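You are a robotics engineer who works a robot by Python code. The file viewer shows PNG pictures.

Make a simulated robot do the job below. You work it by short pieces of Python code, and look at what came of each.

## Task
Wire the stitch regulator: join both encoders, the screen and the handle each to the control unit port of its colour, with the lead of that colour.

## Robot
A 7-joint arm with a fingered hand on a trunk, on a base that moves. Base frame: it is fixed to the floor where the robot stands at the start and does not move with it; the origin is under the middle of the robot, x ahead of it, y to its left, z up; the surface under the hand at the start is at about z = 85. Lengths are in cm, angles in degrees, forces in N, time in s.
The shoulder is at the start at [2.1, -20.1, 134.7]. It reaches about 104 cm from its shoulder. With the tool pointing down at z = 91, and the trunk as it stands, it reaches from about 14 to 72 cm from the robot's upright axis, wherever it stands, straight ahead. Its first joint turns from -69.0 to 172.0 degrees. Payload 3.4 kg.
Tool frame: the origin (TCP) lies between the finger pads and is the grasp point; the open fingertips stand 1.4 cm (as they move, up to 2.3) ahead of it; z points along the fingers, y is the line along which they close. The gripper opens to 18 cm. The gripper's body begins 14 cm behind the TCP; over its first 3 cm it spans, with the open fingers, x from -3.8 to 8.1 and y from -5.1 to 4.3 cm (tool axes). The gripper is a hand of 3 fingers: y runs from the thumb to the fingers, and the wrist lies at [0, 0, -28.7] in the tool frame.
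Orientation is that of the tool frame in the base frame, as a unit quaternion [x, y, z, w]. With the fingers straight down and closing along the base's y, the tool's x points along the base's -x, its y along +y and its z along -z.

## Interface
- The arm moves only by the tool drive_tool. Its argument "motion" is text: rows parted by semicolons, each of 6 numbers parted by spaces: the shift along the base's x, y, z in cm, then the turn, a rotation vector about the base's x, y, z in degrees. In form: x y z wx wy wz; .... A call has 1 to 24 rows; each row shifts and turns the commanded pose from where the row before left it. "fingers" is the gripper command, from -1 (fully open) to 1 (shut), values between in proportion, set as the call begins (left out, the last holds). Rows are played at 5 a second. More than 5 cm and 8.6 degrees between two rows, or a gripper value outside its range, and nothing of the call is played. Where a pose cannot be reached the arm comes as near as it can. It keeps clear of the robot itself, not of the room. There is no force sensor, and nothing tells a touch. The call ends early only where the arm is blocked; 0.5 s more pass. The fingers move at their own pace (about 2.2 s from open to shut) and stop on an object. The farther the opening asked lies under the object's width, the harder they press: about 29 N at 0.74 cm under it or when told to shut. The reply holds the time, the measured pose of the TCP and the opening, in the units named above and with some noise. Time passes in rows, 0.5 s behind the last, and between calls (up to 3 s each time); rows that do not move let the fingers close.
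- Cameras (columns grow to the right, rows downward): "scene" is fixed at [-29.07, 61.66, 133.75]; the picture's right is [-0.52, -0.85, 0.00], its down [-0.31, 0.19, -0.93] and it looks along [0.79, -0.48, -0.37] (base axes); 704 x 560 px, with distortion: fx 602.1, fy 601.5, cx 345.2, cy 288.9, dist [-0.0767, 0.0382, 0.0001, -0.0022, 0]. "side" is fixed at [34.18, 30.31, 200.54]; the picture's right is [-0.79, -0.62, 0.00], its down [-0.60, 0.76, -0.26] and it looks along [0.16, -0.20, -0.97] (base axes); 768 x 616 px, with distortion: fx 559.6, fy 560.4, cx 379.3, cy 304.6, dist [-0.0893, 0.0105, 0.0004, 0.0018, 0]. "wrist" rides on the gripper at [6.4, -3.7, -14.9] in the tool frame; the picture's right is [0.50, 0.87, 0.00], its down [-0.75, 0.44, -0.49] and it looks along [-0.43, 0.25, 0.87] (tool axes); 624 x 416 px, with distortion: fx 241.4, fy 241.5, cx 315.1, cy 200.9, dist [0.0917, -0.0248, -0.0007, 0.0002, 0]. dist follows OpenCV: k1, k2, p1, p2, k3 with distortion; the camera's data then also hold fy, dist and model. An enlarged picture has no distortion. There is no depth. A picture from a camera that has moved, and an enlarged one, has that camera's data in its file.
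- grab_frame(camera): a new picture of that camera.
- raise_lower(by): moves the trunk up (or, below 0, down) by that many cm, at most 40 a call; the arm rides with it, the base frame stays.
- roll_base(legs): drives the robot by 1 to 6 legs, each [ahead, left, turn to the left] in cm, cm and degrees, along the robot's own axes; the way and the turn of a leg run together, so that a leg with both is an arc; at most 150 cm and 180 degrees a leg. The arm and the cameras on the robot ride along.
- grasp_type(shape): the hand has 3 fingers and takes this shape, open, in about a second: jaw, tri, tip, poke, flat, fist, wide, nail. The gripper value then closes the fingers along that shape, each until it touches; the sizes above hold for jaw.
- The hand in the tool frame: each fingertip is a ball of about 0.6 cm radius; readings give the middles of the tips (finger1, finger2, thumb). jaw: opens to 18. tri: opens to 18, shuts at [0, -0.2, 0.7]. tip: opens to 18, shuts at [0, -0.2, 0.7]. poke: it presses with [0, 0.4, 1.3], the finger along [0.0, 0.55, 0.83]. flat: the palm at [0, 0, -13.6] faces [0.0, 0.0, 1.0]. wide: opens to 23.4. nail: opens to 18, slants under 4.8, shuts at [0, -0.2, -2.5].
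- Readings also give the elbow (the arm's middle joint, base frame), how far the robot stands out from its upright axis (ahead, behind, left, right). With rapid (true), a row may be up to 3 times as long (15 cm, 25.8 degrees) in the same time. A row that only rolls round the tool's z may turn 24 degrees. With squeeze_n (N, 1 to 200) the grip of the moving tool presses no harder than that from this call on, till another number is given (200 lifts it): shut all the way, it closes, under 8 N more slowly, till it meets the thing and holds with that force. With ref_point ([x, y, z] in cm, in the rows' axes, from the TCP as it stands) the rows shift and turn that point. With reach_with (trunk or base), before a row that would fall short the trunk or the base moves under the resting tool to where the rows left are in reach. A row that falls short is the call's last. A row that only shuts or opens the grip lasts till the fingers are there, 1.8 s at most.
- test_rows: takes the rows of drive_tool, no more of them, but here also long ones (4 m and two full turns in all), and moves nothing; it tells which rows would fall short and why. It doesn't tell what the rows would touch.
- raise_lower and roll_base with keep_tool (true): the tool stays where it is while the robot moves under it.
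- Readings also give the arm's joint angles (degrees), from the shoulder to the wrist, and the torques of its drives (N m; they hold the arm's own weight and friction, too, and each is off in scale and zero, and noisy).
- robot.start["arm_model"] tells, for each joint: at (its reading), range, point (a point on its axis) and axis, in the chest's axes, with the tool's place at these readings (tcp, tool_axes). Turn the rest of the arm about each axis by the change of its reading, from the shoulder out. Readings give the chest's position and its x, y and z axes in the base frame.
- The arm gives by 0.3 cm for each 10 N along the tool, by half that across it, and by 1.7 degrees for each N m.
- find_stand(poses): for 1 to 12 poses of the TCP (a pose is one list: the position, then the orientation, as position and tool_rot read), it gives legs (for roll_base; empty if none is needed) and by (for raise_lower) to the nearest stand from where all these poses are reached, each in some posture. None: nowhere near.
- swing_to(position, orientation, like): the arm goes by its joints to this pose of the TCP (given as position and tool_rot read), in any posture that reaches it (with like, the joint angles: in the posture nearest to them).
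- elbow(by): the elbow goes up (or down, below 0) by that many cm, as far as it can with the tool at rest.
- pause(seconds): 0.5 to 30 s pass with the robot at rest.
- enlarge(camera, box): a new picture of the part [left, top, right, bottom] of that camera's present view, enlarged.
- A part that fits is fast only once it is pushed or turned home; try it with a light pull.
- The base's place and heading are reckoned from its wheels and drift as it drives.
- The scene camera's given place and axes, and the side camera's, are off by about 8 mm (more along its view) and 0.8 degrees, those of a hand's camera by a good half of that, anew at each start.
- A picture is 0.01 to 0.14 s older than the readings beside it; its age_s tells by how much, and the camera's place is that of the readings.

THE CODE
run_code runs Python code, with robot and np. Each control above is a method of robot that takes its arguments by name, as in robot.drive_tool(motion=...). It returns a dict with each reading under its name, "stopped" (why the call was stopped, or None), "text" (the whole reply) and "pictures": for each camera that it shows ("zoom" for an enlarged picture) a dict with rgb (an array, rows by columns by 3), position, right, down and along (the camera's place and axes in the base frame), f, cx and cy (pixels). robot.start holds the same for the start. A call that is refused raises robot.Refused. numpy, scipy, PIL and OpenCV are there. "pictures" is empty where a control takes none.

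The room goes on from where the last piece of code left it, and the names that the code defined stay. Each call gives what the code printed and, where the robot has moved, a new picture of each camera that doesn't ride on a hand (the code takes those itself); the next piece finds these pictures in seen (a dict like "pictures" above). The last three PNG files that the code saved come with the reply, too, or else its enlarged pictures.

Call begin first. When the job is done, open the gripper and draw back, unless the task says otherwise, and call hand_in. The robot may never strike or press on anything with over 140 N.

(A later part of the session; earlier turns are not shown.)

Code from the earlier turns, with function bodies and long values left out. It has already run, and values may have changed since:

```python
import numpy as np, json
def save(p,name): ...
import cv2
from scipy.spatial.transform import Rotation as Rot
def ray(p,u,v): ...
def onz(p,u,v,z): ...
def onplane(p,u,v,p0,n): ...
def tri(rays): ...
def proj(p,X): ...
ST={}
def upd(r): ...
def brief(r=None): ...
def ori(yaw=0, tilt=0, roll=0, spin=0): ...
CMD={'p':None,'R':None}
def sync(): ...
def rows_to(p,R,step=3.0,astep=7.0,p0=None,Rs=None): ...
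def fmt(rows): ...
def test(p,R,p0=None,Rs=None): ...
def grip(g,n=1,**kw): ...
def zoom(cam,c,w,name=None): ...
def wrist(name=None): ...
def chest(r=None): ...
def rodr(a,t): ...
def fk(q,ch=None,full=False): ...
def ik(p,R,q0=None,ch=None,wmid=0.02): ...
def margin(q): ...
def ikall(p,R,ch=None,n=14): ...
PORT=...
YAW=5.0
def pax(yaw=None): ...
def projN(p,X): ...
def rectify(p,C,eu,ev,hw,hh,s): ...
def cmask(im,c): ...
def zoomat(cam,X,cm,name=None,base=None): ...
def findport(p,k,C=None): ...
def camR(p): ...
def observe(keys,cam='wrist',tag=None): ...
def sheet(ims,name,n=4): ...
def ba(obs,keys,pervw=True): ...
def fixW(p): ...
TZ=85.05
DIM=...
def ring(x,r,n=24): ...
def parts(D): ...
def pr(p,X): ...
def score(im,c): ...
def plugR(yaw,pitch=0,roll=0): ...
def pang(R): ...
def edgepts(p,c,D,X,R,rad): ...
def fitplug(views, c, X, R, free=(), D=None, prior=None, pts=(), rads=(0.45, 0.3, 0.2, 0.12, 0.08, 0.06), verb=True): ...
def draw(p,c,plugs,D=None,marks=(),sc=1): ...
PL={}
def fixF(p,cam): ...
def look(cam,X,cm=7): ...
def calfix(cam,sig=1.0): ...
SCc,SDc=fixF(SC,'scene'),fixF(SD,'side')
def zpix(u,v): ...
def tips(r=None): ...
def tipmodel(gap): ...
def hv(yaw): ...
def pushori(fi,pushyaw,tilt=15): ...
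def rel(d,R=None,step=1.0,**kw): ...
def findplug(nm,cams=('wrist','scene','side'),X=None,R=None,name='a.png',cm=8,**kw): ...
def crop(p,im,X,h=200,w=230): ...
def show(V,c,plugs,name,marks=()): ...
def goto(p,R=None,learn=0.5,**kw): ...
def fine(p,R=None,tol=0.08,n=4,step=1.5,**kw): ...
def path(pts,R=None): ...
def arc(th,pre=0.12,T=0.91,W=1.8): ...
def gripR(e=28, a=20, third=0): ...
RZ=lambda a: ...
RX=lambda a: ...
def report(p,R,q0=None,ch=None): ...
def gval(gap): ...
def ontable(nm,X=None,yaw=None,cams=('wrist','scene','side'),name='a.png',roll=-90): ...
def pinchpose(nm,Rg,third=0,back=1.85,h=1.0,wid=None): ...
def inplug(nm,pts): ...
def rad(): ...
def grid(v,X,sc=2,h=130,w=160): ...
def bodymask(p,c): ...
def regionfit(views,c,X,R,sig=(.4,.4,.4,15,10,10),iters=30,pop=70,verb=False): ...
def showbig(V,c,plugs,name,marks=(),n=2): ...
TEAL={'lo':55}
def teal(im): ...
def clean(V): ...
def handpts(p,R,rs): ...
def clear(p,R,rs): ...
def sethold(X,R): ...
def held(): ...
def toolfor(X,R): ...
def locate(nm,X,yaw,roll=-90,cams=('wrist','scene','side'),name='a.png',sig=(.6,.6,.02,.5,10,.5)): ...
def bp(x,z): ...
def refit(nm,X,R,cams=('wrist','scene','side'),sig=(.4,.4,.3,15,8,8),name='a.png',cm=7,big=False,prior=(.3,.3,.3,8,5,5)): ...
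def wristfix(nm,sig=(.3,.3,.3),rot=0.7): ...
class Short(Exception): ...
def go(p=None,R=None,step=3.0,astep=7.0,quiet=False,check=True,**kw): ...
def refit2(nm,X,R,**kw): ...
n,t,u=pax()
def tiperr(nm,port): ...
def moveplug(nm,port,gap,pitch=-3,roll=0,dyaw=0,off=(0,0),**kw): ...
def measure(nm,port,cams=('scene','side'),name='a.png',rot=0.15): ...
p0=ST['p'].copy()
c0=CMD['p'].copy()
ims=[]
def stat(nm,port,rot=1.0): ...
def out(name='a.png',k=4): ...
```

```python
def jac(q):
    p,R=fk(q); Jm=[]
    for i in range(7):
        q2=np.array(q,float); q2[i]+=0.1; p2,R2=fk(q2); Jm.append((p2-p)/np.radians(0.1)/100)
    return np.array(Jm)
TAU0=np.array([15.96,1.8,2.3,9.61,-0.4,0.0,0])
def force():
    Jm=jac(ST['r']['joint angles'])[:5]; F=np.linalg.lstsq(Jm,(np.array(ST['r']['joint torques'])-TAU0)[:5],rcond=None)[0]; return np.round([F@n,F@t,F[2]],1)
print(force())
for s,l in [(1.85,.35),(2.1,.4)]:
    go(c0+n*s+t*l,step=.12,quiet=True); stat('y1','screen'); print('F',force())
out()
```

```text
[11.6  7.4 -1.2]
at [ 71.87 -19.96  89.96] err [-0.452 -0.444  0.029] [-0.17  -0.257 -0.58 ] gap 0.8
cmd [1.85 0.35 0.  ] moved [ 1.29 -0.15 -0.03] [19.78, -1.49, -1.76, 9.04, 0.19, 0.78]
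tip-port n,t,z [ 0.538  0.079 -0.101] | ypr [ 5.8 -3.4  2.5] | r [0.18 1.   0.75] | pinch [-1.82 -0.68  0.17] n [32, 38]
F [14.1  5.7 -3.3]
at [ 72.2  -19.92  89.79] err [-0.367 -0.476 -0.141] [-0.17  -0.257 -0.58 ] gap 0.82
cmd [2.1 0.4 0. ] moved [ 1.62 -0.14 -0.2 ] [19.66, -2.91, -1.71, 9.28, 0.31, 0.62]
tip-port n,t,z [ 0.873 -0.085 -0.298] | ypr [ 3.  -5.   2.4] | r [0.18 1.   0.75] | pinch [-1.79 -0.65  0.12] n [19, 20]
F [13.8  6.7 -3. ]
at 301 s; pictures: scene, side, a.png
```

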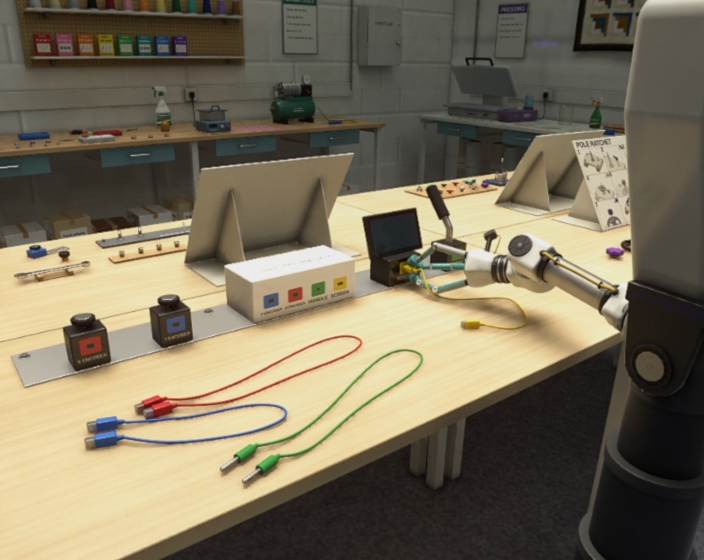

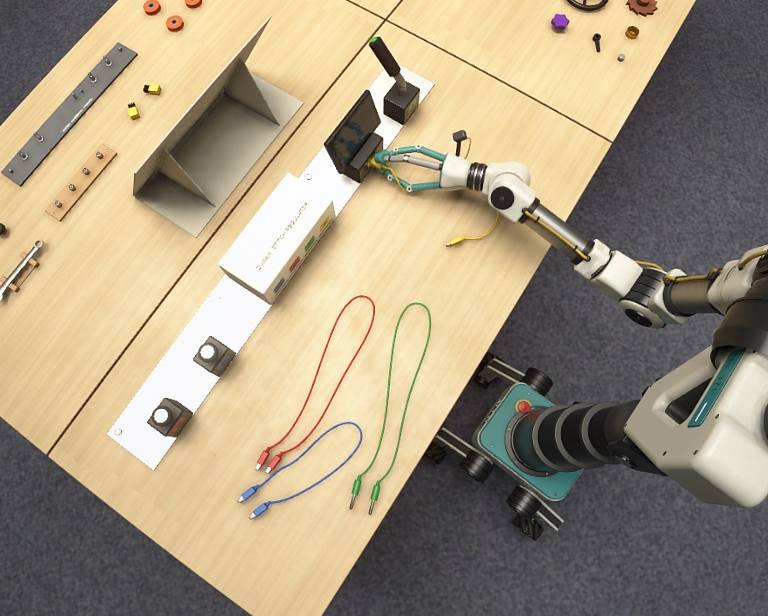

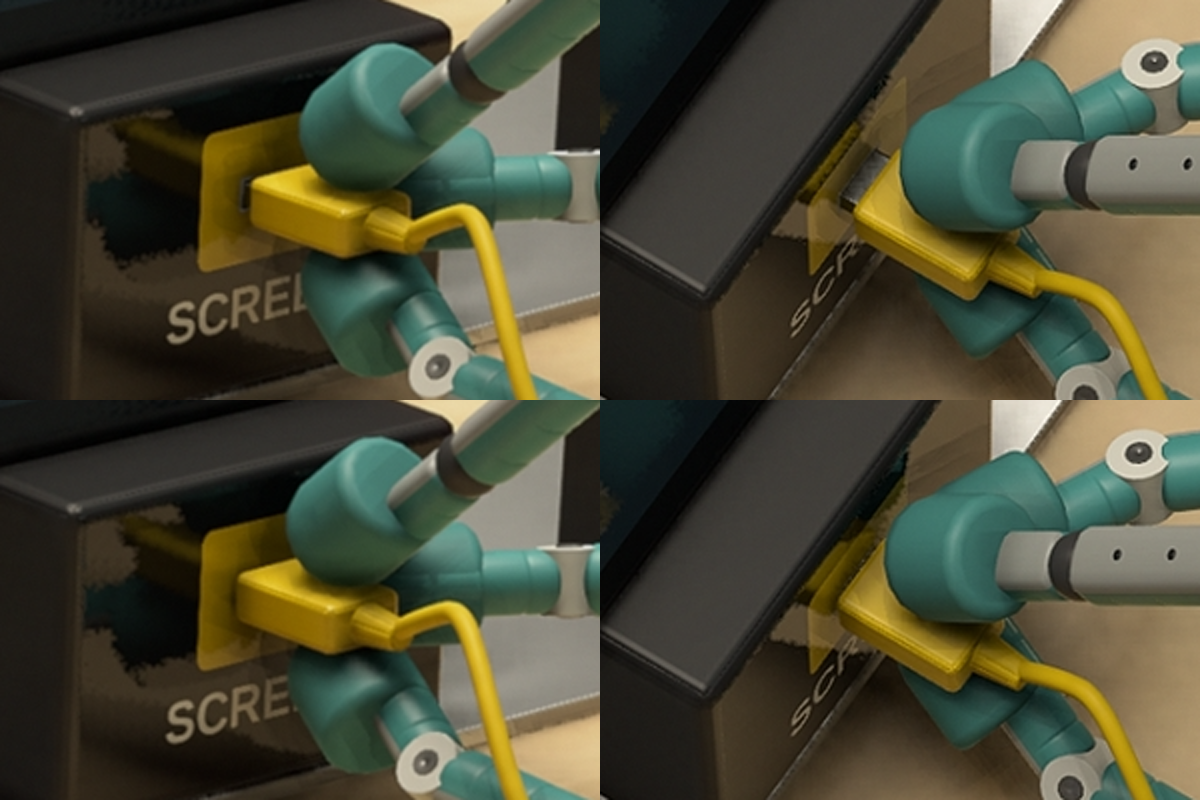

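```python
for s,l in [(2.25,.25),(1.6,0.0),(1.3,0.0)]:
    go(c0+n*s+t*l,step=.15,quiet=True); stat('y1','screen'); print('F',force())
out(k=6)
```

```text
cmd [2.25 0.25 0.  ] moved [ 1.89 -0.09 -0.21] [19.59, -1.29, -1.25, 9.91, 0.1, 0.69]
tip-port n,t,z [ 1.352 -0.134 -0.365] | ypr [ 3.7 -4.7  2.2] | r [0.18 1.   0.75] | pinch [-2.02 -0.52  0.17] n [22, 33]
F [10.9  5.2 -1.5]
cmd [ 1.6 -0.   0. ] moved [ 1.57 -0.14 -0.19] [15.68, 1.02, 1.45, 10.27, -0.15, 0.82]
tip-port n,t,z [ 0.92  -0.178 -0.388] | ypr [ 0.9 -7.5  1.8] | r [0.18 1.06 0.75] | pinch [-1.82 -0.61  0.05] n [22, 17]
F [-2.2  1.5  1.1]
cmd [ 1.3 -0.   0. ] moved [ 1.48 -0.08  0.07] [13.43, 0.47, 2.55, 10.46, -0.5, 0.61]
tip-port n,t,z [ 0.872 -0.194 -0.368] | ypr [-0.5 -8.8  2. ] | r [0.18 1.06 0.63] | pinch [-1.9  -0.66  0.18] n [24, 18]
F [-8.6  1.1  2.1]
at 303 s; pictures: scene, side, a.png
```

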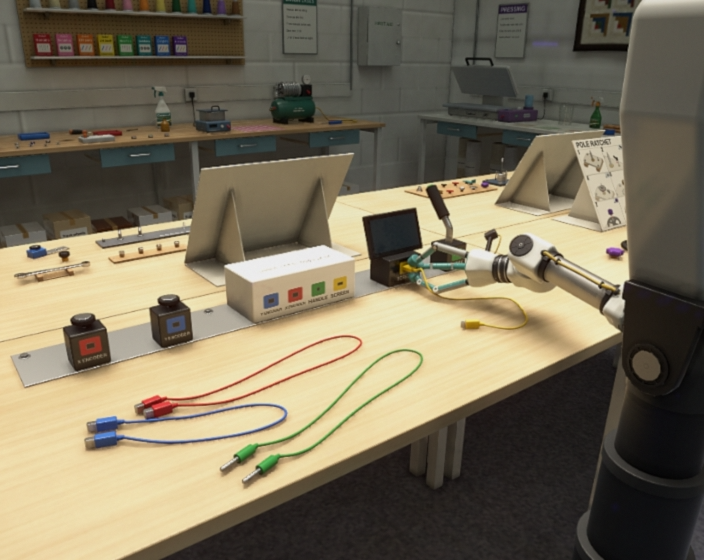

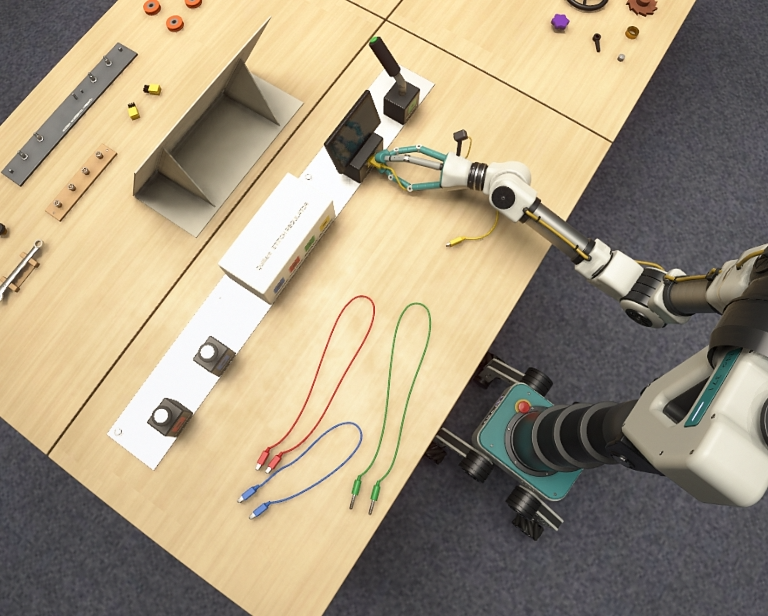

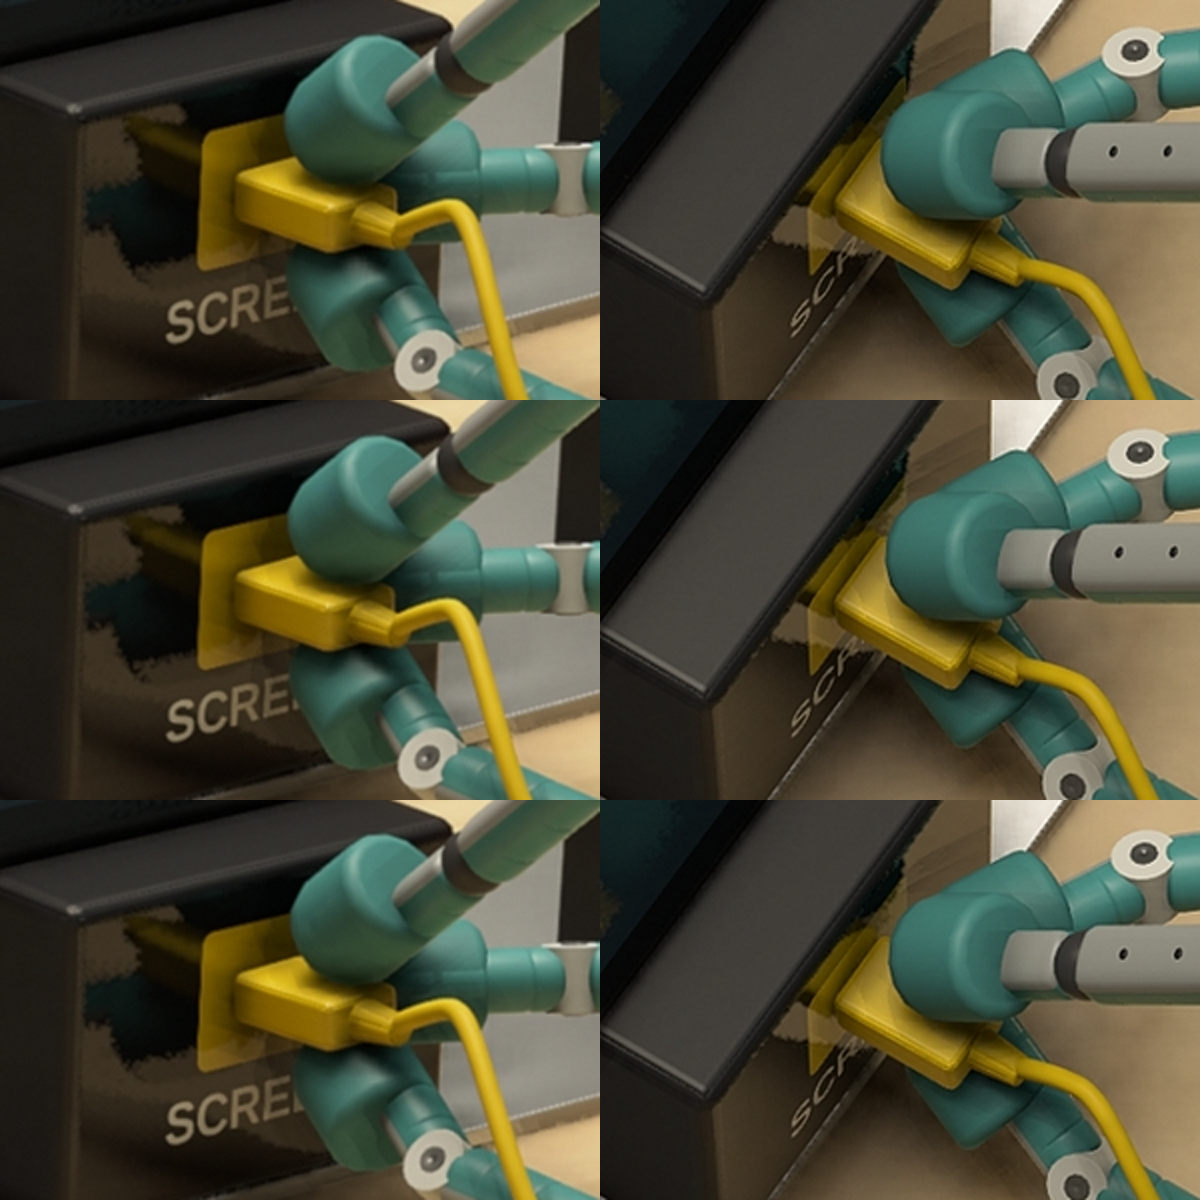

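```python
go(c0+n*2.15+t*.2,step=.2,quiet=True); print(force()); go(c0+n*1.7+t*0+u*0.1,step=.2,quiet=True); print(force())
grip(gval(2.6),3,squeeze_n=200); print(clear(ST['p'],ST['R'],rad()))
rel(-t*1.2-n*0.6,step=.4); rel(-t*1.6-n*1.2+u*0.3,step=.6)
sheet([look('scene',PORT['screen']-n*3,12)['rgb'],look('side',PORT['screen']-n*3,12)['rgb']],'b.png')
rel(-t*1.0-n*2+u*2); rel(-n*3+u*6,step=2)
def seated(nm,port,name='a.png'):
    X=PORT[port].copy(); R=plugR(YAW,0,0); V=[look(k,X-n*1,6) for k in('scene','side')]; ST['V']=V
    showbig(V,nm[0],[(X,R)],name)
seated('y1','screen')
```

```text
[11.4  4.2 -2.4]
[-1.2  1.4  0.8]
gap 2.58 tips [[1.65, 0.9, 0.7], [-1.64, 1.01, 0.7], [0.0, -2.04, 0.69]] pos [72.43, -19.94, 89.8]
balls [3.65 2.59 5.9 ] knuckles [ 4.18  0.66 11.53] cam 10.8 wrist 2.5
at 313 s; pictures: scene, side, b.png, a.png
```

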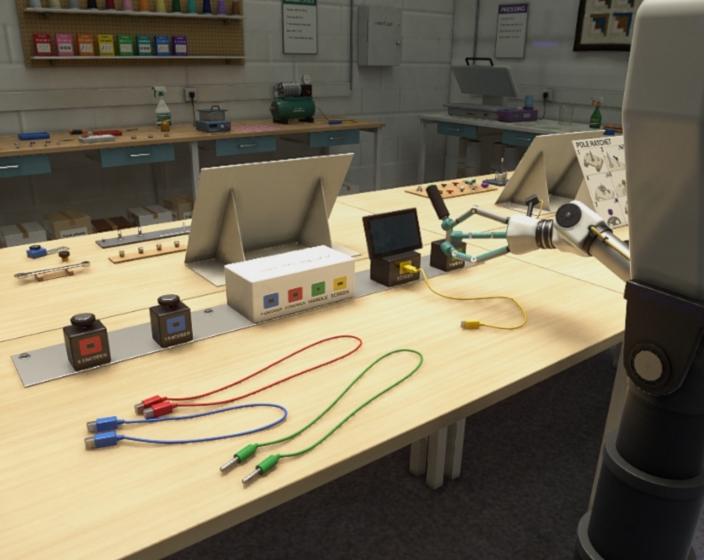

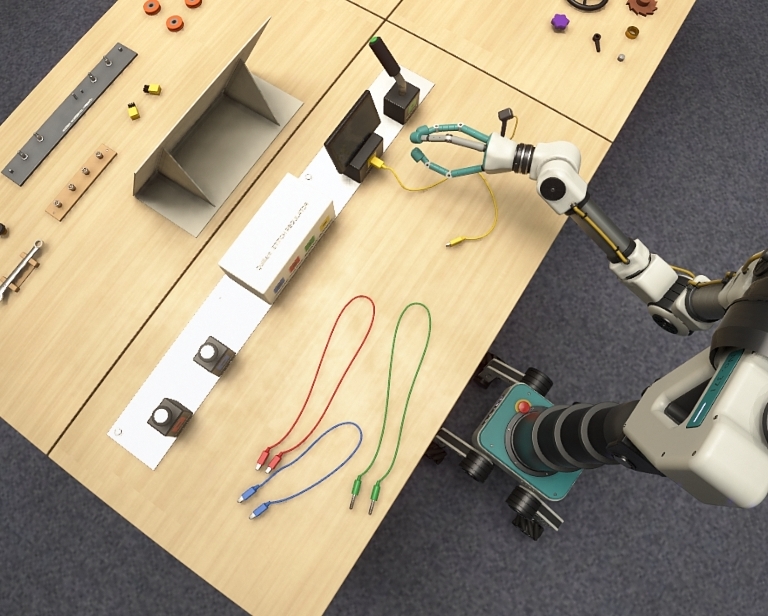

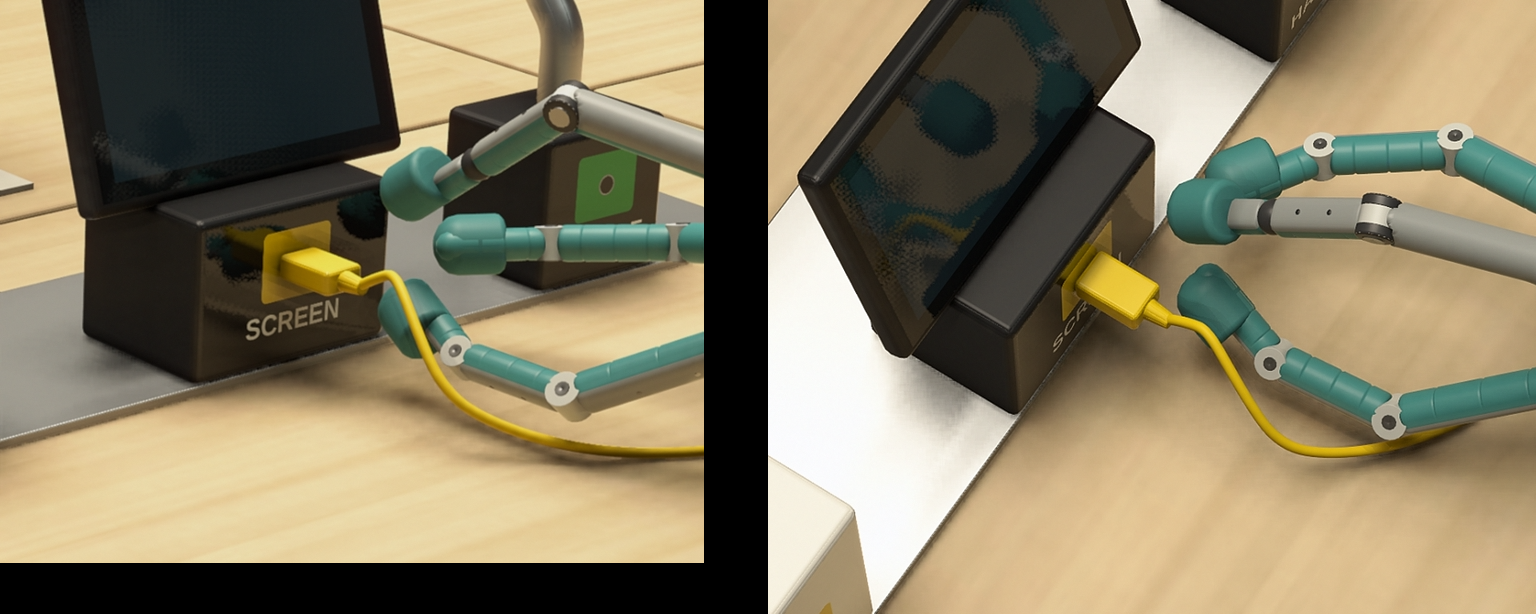

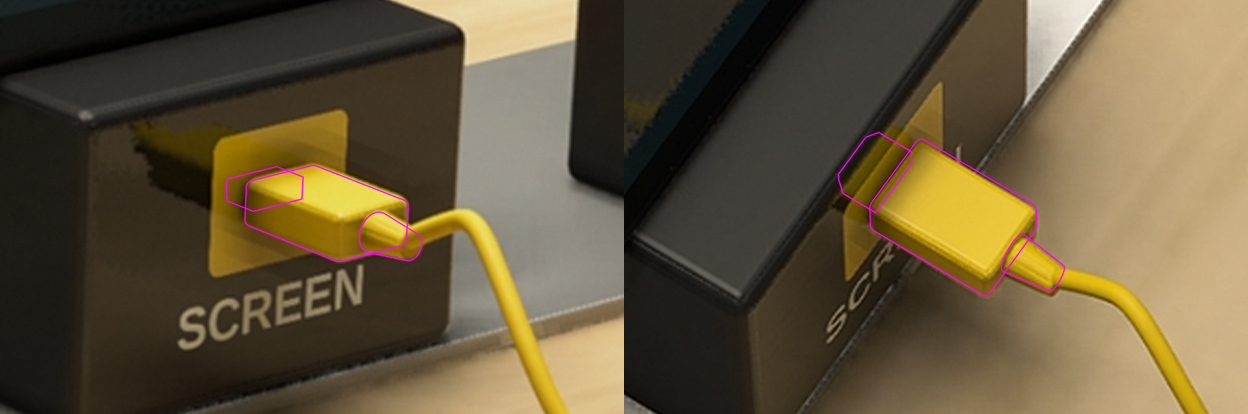

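```python
Rg0=gripR(28,0,0)
A=onz(SDc,450,243.5,TZ+1.3); print(A)
goto([56,-20,99],RZ(30)*RX(45)*Rg0); grip(gval(3.0),2); goto([49,-17,96],RZ(72)*Rg0); brief(); print(ST['r']['elbow'])
goto([49,-17,92])
X,R=locate('y2',A,76)
```

```text
[ 49.162 -14.503  86.35 ]
gap 2.92 tips [[1.83, 0.96, 0.85], [-1.92, 1.15, 0.65], [0.05, -2.23, 0.68]] pos [55.93, -20.11, 99.14]
t 318.1 pos [49.04, -16.98, 96.02] rot [0.537, 0.666, 0.483, -0.184] gap 2.93 tips [[1.83, 0.96, 0.85], [-1.92, 1.15, 0.65], [0.05, -2.23, 0.68]] J [-0.2, 48.7, -6.6, 115.6, 98.2, -61.1, 3.0] stopped None
[5.2, -48.78, 109.53]
X [ 49.185 -14.562  85.913] ypr [ 60.883  -0.697 -89.417] {} n [28, 70, 52] rms 0.023 sd [0.016 0.018 0.022 0.749 0.544 0.571]
at 319 s; pictures: scene, side, a.png
```

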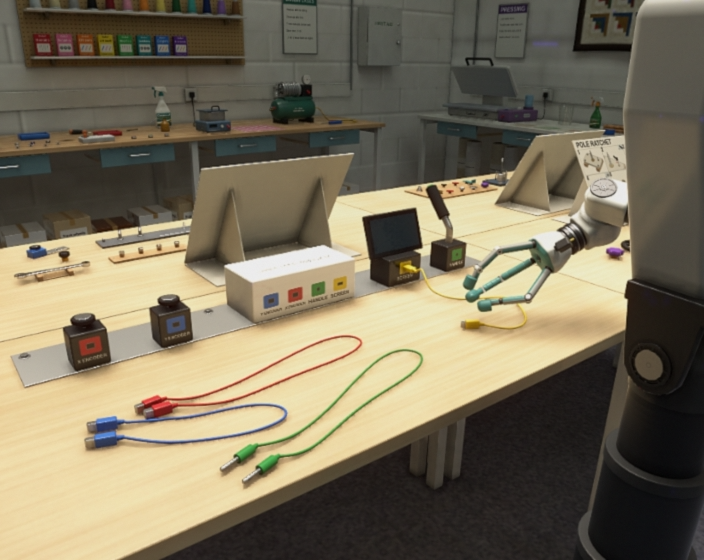

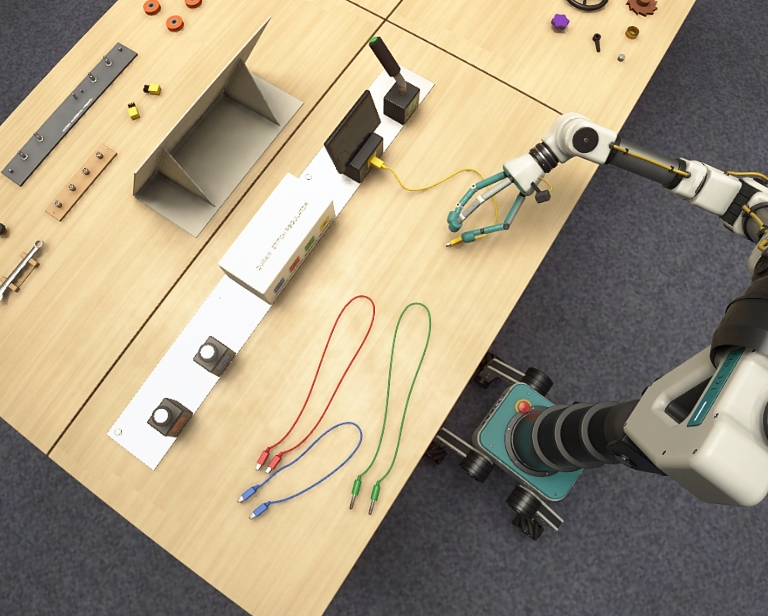

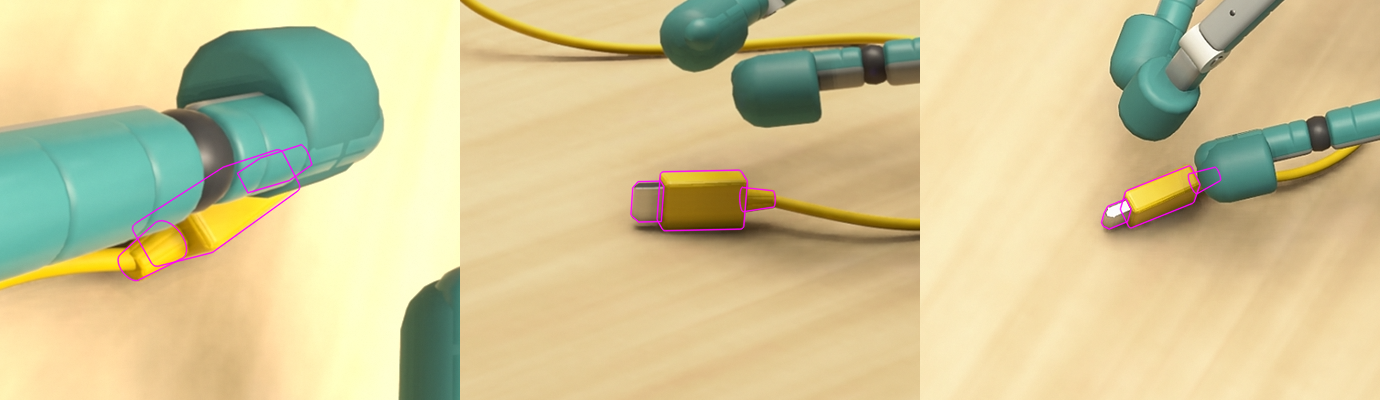

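```python
def approach(nm,Rg,h,back,wid=None,name='b.png'):
    X,R=PL[nm]; P,Rt,gap=pinchpose(nm,Rg,h=h,back=back,wid=wid); print(clear(P,Rt,rad()))
    goto(P+[0,0,3.5],Rt); fine(P+[0,0,1.6],n=2); fine(P+[0,0,0.3],n=1,step=.5)
    Xw,Rw=wristfix(nm); dd=np.clip(Xw-X,-.35,.35); print('wrist corr',dd)
    fine(P+dd,n=3,step=.5); Xw,Rw=wristfix(nm); print(Rw.inv().apply(tips()-Xw)); show(ST['V'],nm[0],[(Xw,Rw)],name,marks=tips()); return P+dd
P=approach('y2',Rg0,1.15,2.0)
```

```text
balls [2.91 0.1  0.1 ] knuckles [10.45  1.73  1.73] cam 10.1 wrist 7.5
fine: err [ 0.059  0.019 -0.036] bias [ 0.007  0.032 -0.009] iters 1
fine: err [-0.091  0.009 -0.016] bias [ 0.052  0.027 -0.001] iters 0
X [ 49.056 -14.63   85.919] ypr [ 62.811  -0.83  -88.483] {} n [67] rms 0.010 sd [0.092 0.073 0.089 1.018 0.654 1.044]
wrist corr [-0.129 -0.068  0.006]
fine: err [-0.022  0.027  0.027] bias [ 0.07  -0.054 -0.137] iters 2
X [ 49.144 -14.667  85.88 ] ypr [ 62.64   -0.617 -89.138] {} n [66] rms 0.008 sd [0.084 0.067 0.078 0.857 0.64  1.003]
[[-0.641 -2.645  0.27 ]
 [-2.308  0.047 -1.759]
 [-2.162  0.098  2.151]]
at 323 s; pictures: scene, side, b.png
```

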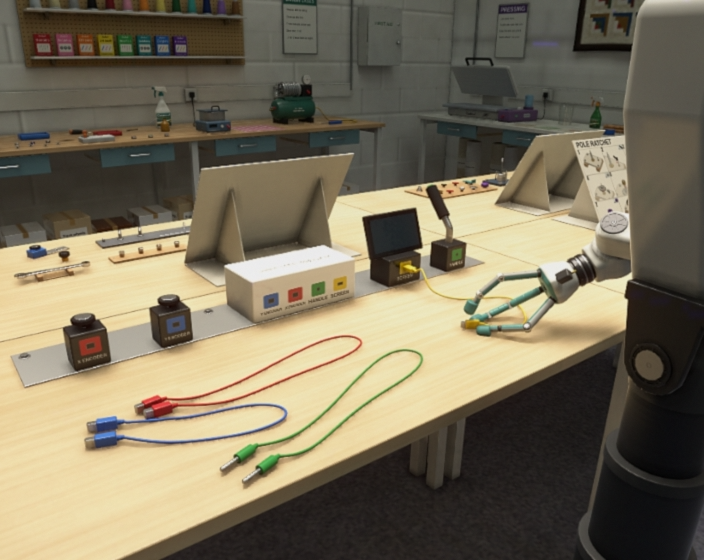

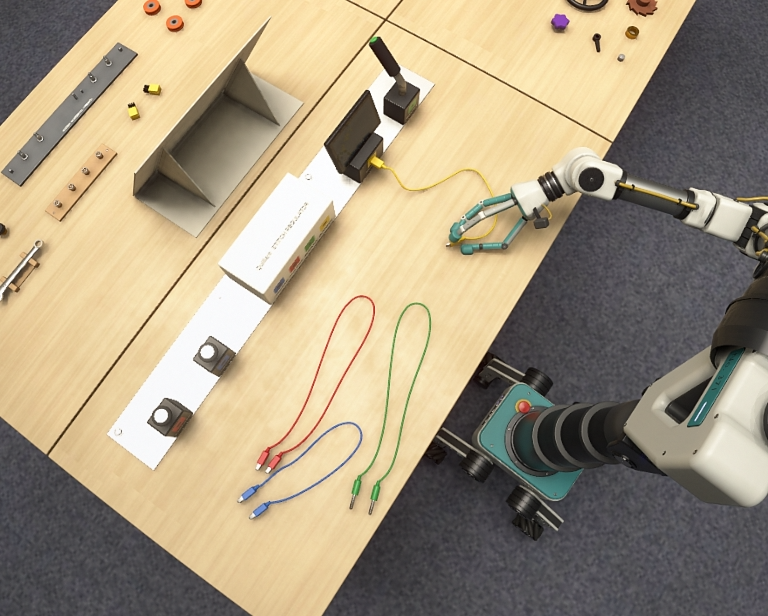

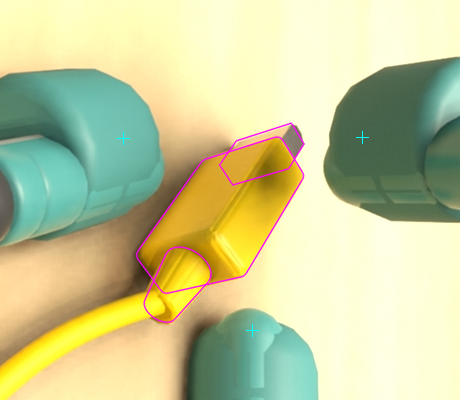

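```python
rel(hv(61-90)*0.18); X,R=PL['y2']; sethold(X,R)
grip(1.0,8,squeeze_n=12); print(rad())
rel([0,0,1.5],step=.5); rel([0,0,4],step=1); print(rad())
X,R=held(); sethold(X,R*Rot.from_euler('z',6,degrees=True))
p,Rt=toolfor([55,-13,92],plugR(36,-40,0)); goto(p,Rt,step=1.5,astep=5); brief()
X,R=refit2('y2',*held(),sig=(.3,.3,.3,8,6,8)); sethold(X,R)
```

```text
gap 0.54 tips [[0.47, 0.3, 0.77], [-0.94, 0.58, 0.79], [0.03, -0.91, 0.67]] pos [48.02, -16.66, 87.0]
[0.558 1.105 0.91 ]
[0.457 1.088 0.91 ]
t 332.9 pos [53.87, -14.74, 93.29] rot [0.889, -0.106, 0.16, -0.416] gap 0.58 tips [[0.35, 0.25, 0.64], [-0.79, 0.72, 0.68], [0.03, -0.91, 0.67]] J [4.6, 36.8, -10.1, 117.6, 71.0, -66.9, 128.0] stopped None
X [ 55.028 -12.787  91.701] ypr [ 34.583 -35.026  -3.071] {} n [47, 36] rms 0.023 sd [0.02  0.024 0.021 0.964 0.7   1.239]
tips in plug [[-1.85, -1.11, -0.04], [-2.18, -0.38, -0.98], [-2.07, -0.33, 0.84]] tool z in plug [ 0.925  0.374 -0.068]
at 333 s; pictures: scene, side, a.png
```

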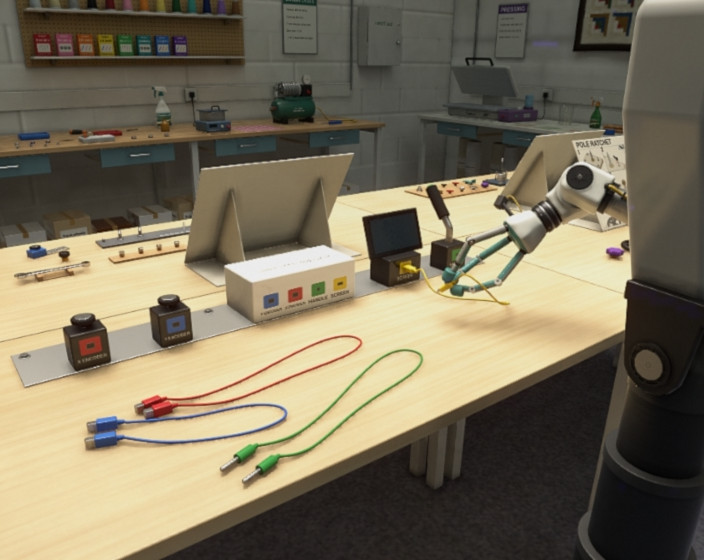

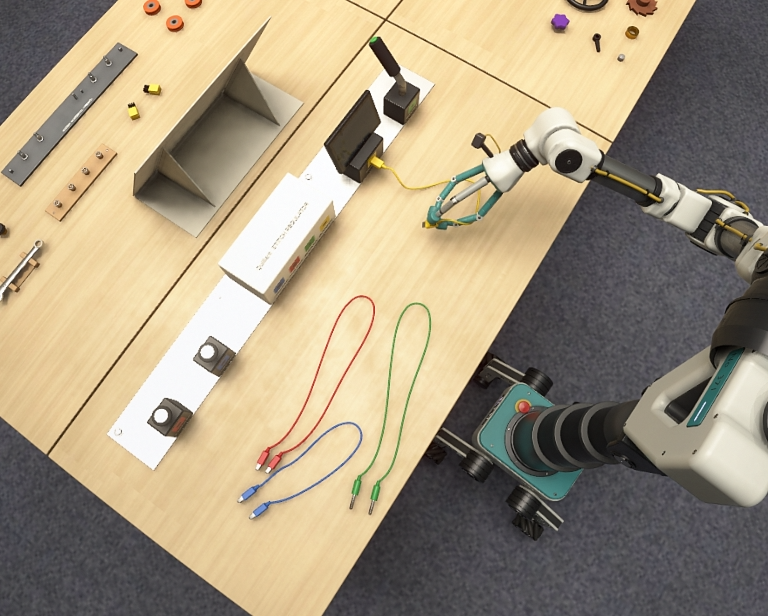

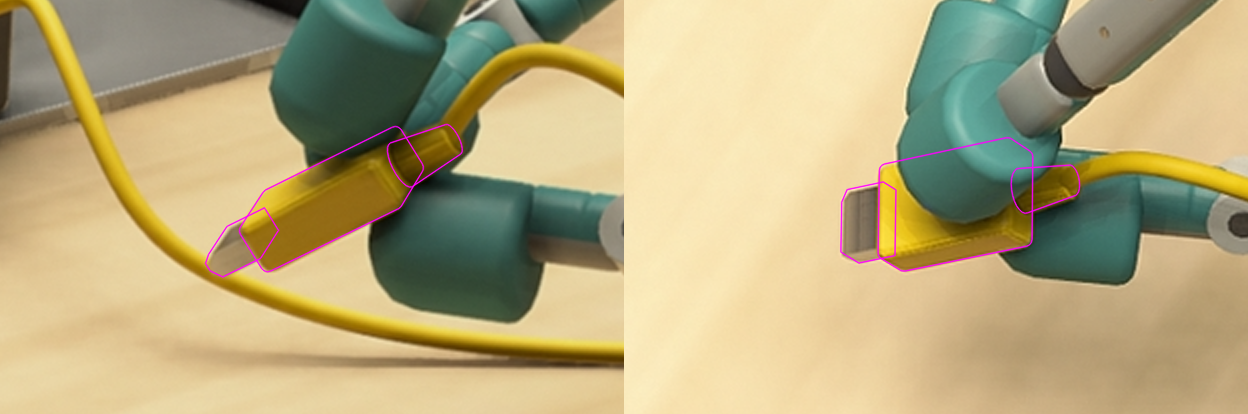

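```python
def skew(nm,xy,yaw,amount,pitch=-46):
    D=DIM[nm[0]]; Rn=plugR(yaw,pitch,0); a=np.radians(-pitch)
    Xn=np.r_[xy,TZ+max(D['S']*np.sin(a)+(D['t']/2-.15)*np.cos(a),(D['S']-.2)*np.sin(a)+D['t']/2*np.cos(a))]
    p,Rt=toolfor(Xn,Rn); print(clear(p,Rt,rad()))
    goto(p+[0,0,2.0],Rt,step=1.5,astep=5); fine(p+[0,0,.5],n=2); goto(p+[0,0,-0.08],learn=0,step=.2)
    dv=-hv(yaw)*np.sin(a)*0.8-u*np.cos(a)
    for s in np.linspace(0,amount,4)[1:]:
        goto(p+[0,0,-0.08]+dv*s,learn=0,step=.2); print(ST['p']-p,rad().round(2),clear(ST['p'],ST['R'],rad())[:22])
    ST['pressed']=look('scene',Xn,7)
    goto(p+[0,0,1.5]+dv*amount,learn=0,step=.4)
    X,R=held(); c=X+R.apply([-2.1,0,0]); R=R*Rot.from_euler('y',-8,degrees=True)
    X,R=refit2(nm,c+R.apply([2.1,0,0]),R); sethold(X,R); return X,R
X,R=skew('y2',[55,-12.5],36,0.9); save(look('scene',X-hv(36)*8,22),'b.png')
```

```text
balls [1.42 1.13 2.19] knuckles [ 4.91  4.41 10.92] cam 14.1 wrist 15.1
fine: err [ 0.181 -0.153 -0.002] bias [ 0.112 -0.048 -0.069] iters 1
[-0.269 -0.143 -0.202] [0.43 1.07 0.76] balls [1.22 0.92 1.88]
[-0.279 -0.353 -0.312] [0.43 1.07 0.76] balls [1.11 0.81 1.77]
[-0.509 -0.333 -0.532] [0.43 1.07 0.76] balls [0.89 0.59 1.55]
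X [ 54.504 -12.779  86.657] ypr [ 37.193 -41.878  -4.216] {} n [42, 34] rms 0.020 sd [0.02  0.026 0.024 1.026 1.182 1.293]
tips in plug [[-2.06, -0.96, 0.18], [-2.39, -0.34, -0.85], [-2.3, -0.34, 1.02]] tool z in plug [ 0.924  0.367 -0.105]
at 341 s; pictures: scene, side, a.png, b.png
```

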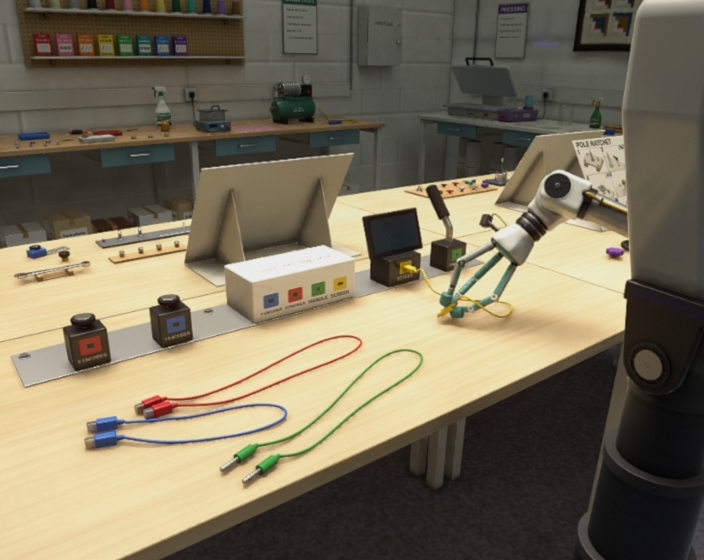

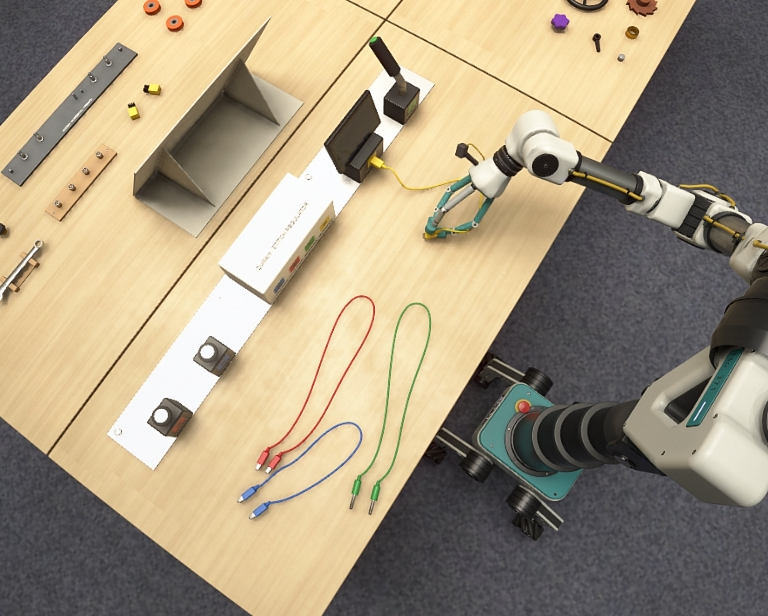

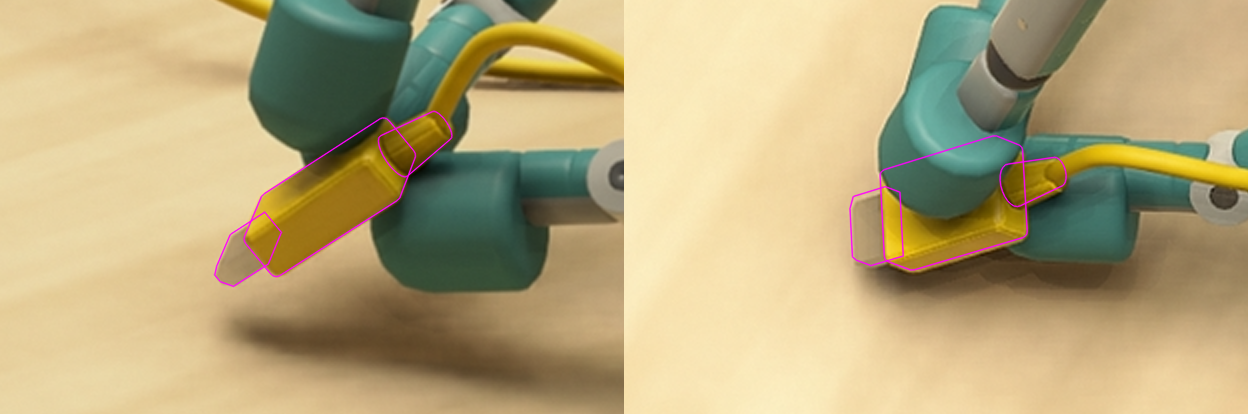

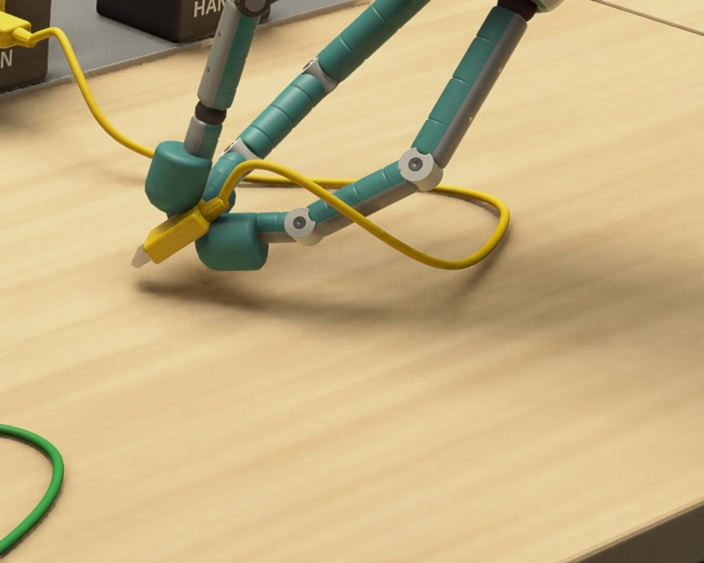

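```python
rel([0,0,5],step=1.5)
p,Rt=moveplug('y2','cu_yel',0,-5.5); print(clear(p,Rt,rad())); report(p,Rt)
p,Rt=moveplug('y2','cu_yel',5,-5.5); goto(p+[0,0,3],Rt,step=2,astep=5); upd(robot.pause(seconds=.5)); brief(); print(ST['r']['elbow'])
X,R=refit2('y2',*held(),sig=(.2,.2,.2,4,4,4))
save(look('scene',ST['p']+ST['R'].apply([0,0,-15]),30),'b.png')
```

```text
balls [4.27 3.53 5.2 ] knuckles [ 4.52  1.17 11.17] cam 11.0 wrist 2.6
[  4.  -2. -14.  94.  32. -24. 128.] err 0.00 marg 21 elbow [  8. -18.  97.] wrist [ 44. -14.  96.] cam [ 59.4 -11.9  98.5]
t 345.0 pos [63.86, -1.94, 93.22] rot [0.717, -0.293, 0.418, -0.475] gap 0.61 tips [[0.3, 0.08, 0.65], [-0.72, 0.79, 0.68], [-0.02, -0.94, 0.57]] J [-4.1, -1.5, -16.3, 106.9, 21.4, -26.8, 136.8] stopped None
[2.33, -18.09, 96.62]
X [66.254 -0.666 92.859] ypr [ 5.196 -4.923 -4.945] {} n [26, 20] rms 0.018 sd [0.051 0.03  0.037 2.695 2.005 1.676]
tips in plug [[-1.81, -1.11, 0.0], [-2.14, -0.41, -0.96], [-2.02, -0.56, 0.9]] tool z in plug [ 0.927  0.364 -0.089]
at 345 s; pictures: scene, side, a.png, b.png
```

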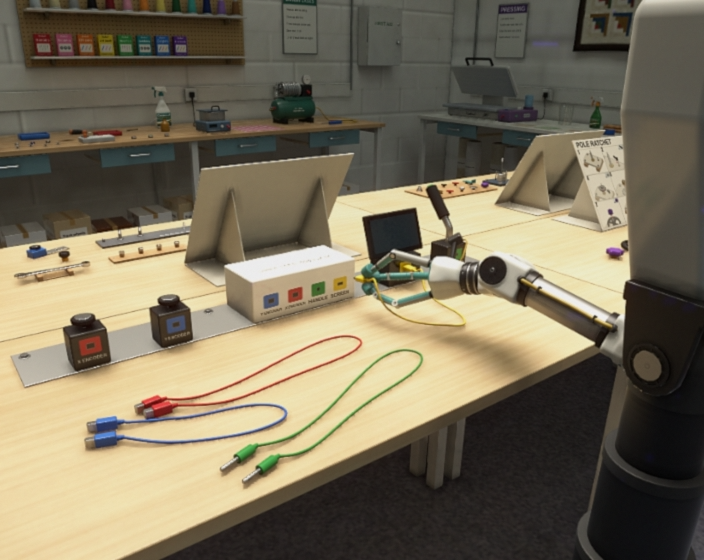

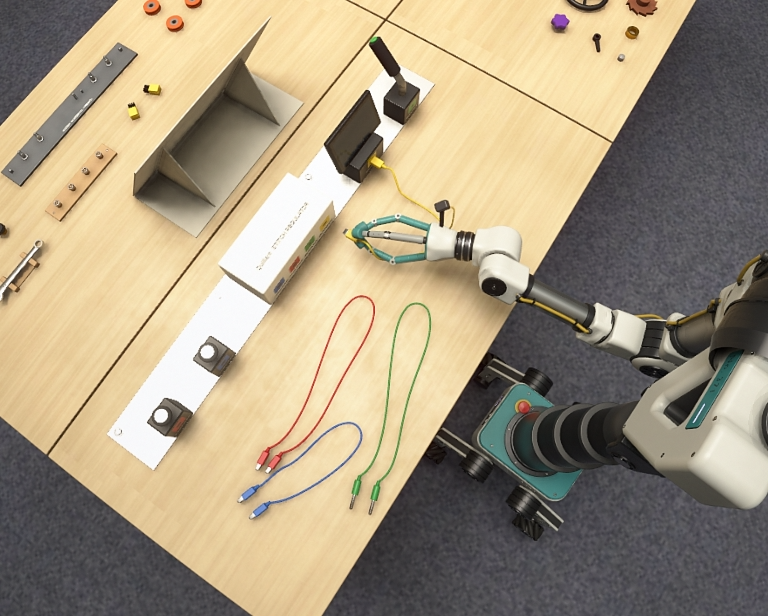

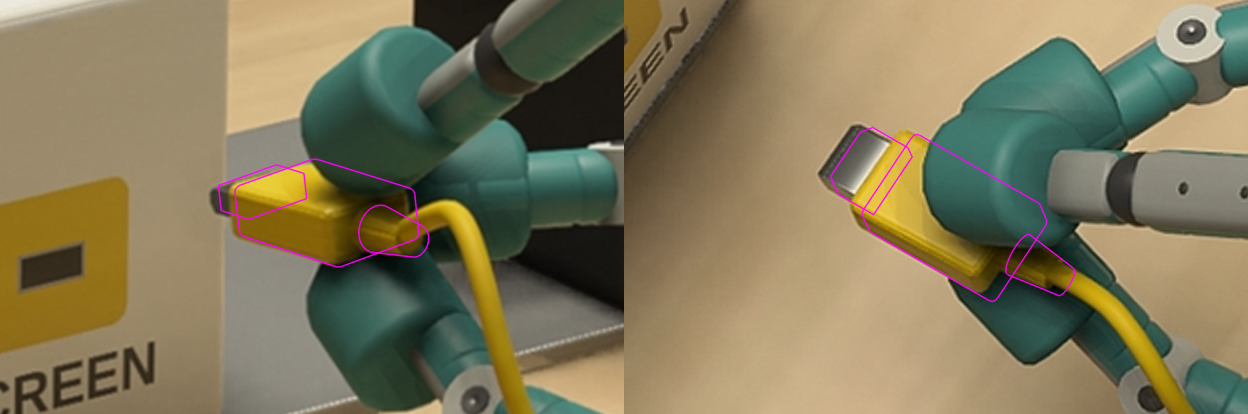

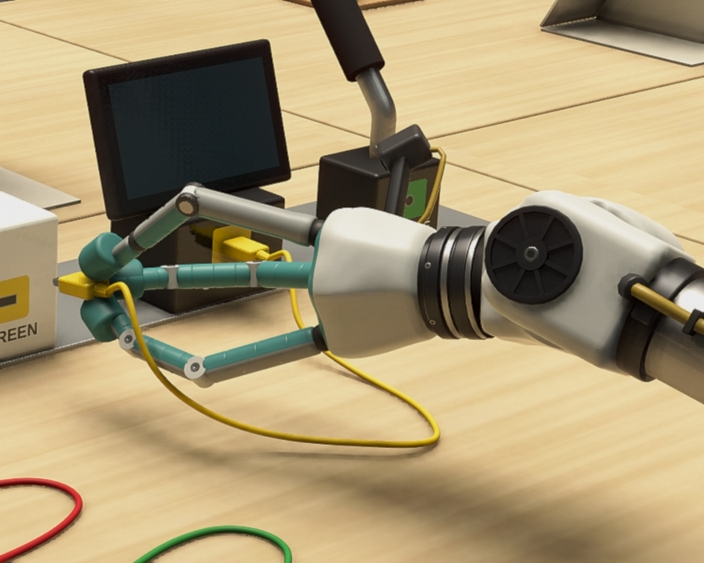

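```python
def efit(nm,X,R,cams=('scene','side'),prior=(.4,.4,.4,4,4,4),rads=(.4,.3,.2,.15,.12,.08,.06),name='a.png',marks=()):
    c=nm[0]; TEAL['lo']=74 if c=='g' else 55
    V=[look(k,X-R.apply([0.5,0,0]),6) for k in cams]; ST['V']=V
    X,R,_=fitplug(V,c,X,R,prior=prior,rads=rads); PL[nm]=(X,R)
    if name: showbig(V,c,[(X,R)],name,marks=marks)
    print('tips in plug',inplug(nm,tips()).round(2).tolist(),'tool z in plug',R.inv().apply(ST['R'].apply([0,0,1]))); return X,R
print(held()[0],pang(held()[1]))
X,R=efit('y2',*held())
```

```text
[66.521 -0.814 92.722] [ 4.474 -5.75  -0.366]
X [66.552 -0.688 92.726] ypr [ 4.432 -6.685 -2.545] {} n [33, 40] rms 0.018 sd [0.019 0.021 0.022 1.883 1.351 1.192]
tips in plug [[-2.1, -1.09, 0.09], [-2.42, -0.43, -0.91], [-2.35, -0.51, 0.96]] tool z in plug [ 0.926  0.371 -0.076]
at 345 s; pictures: a.png
```

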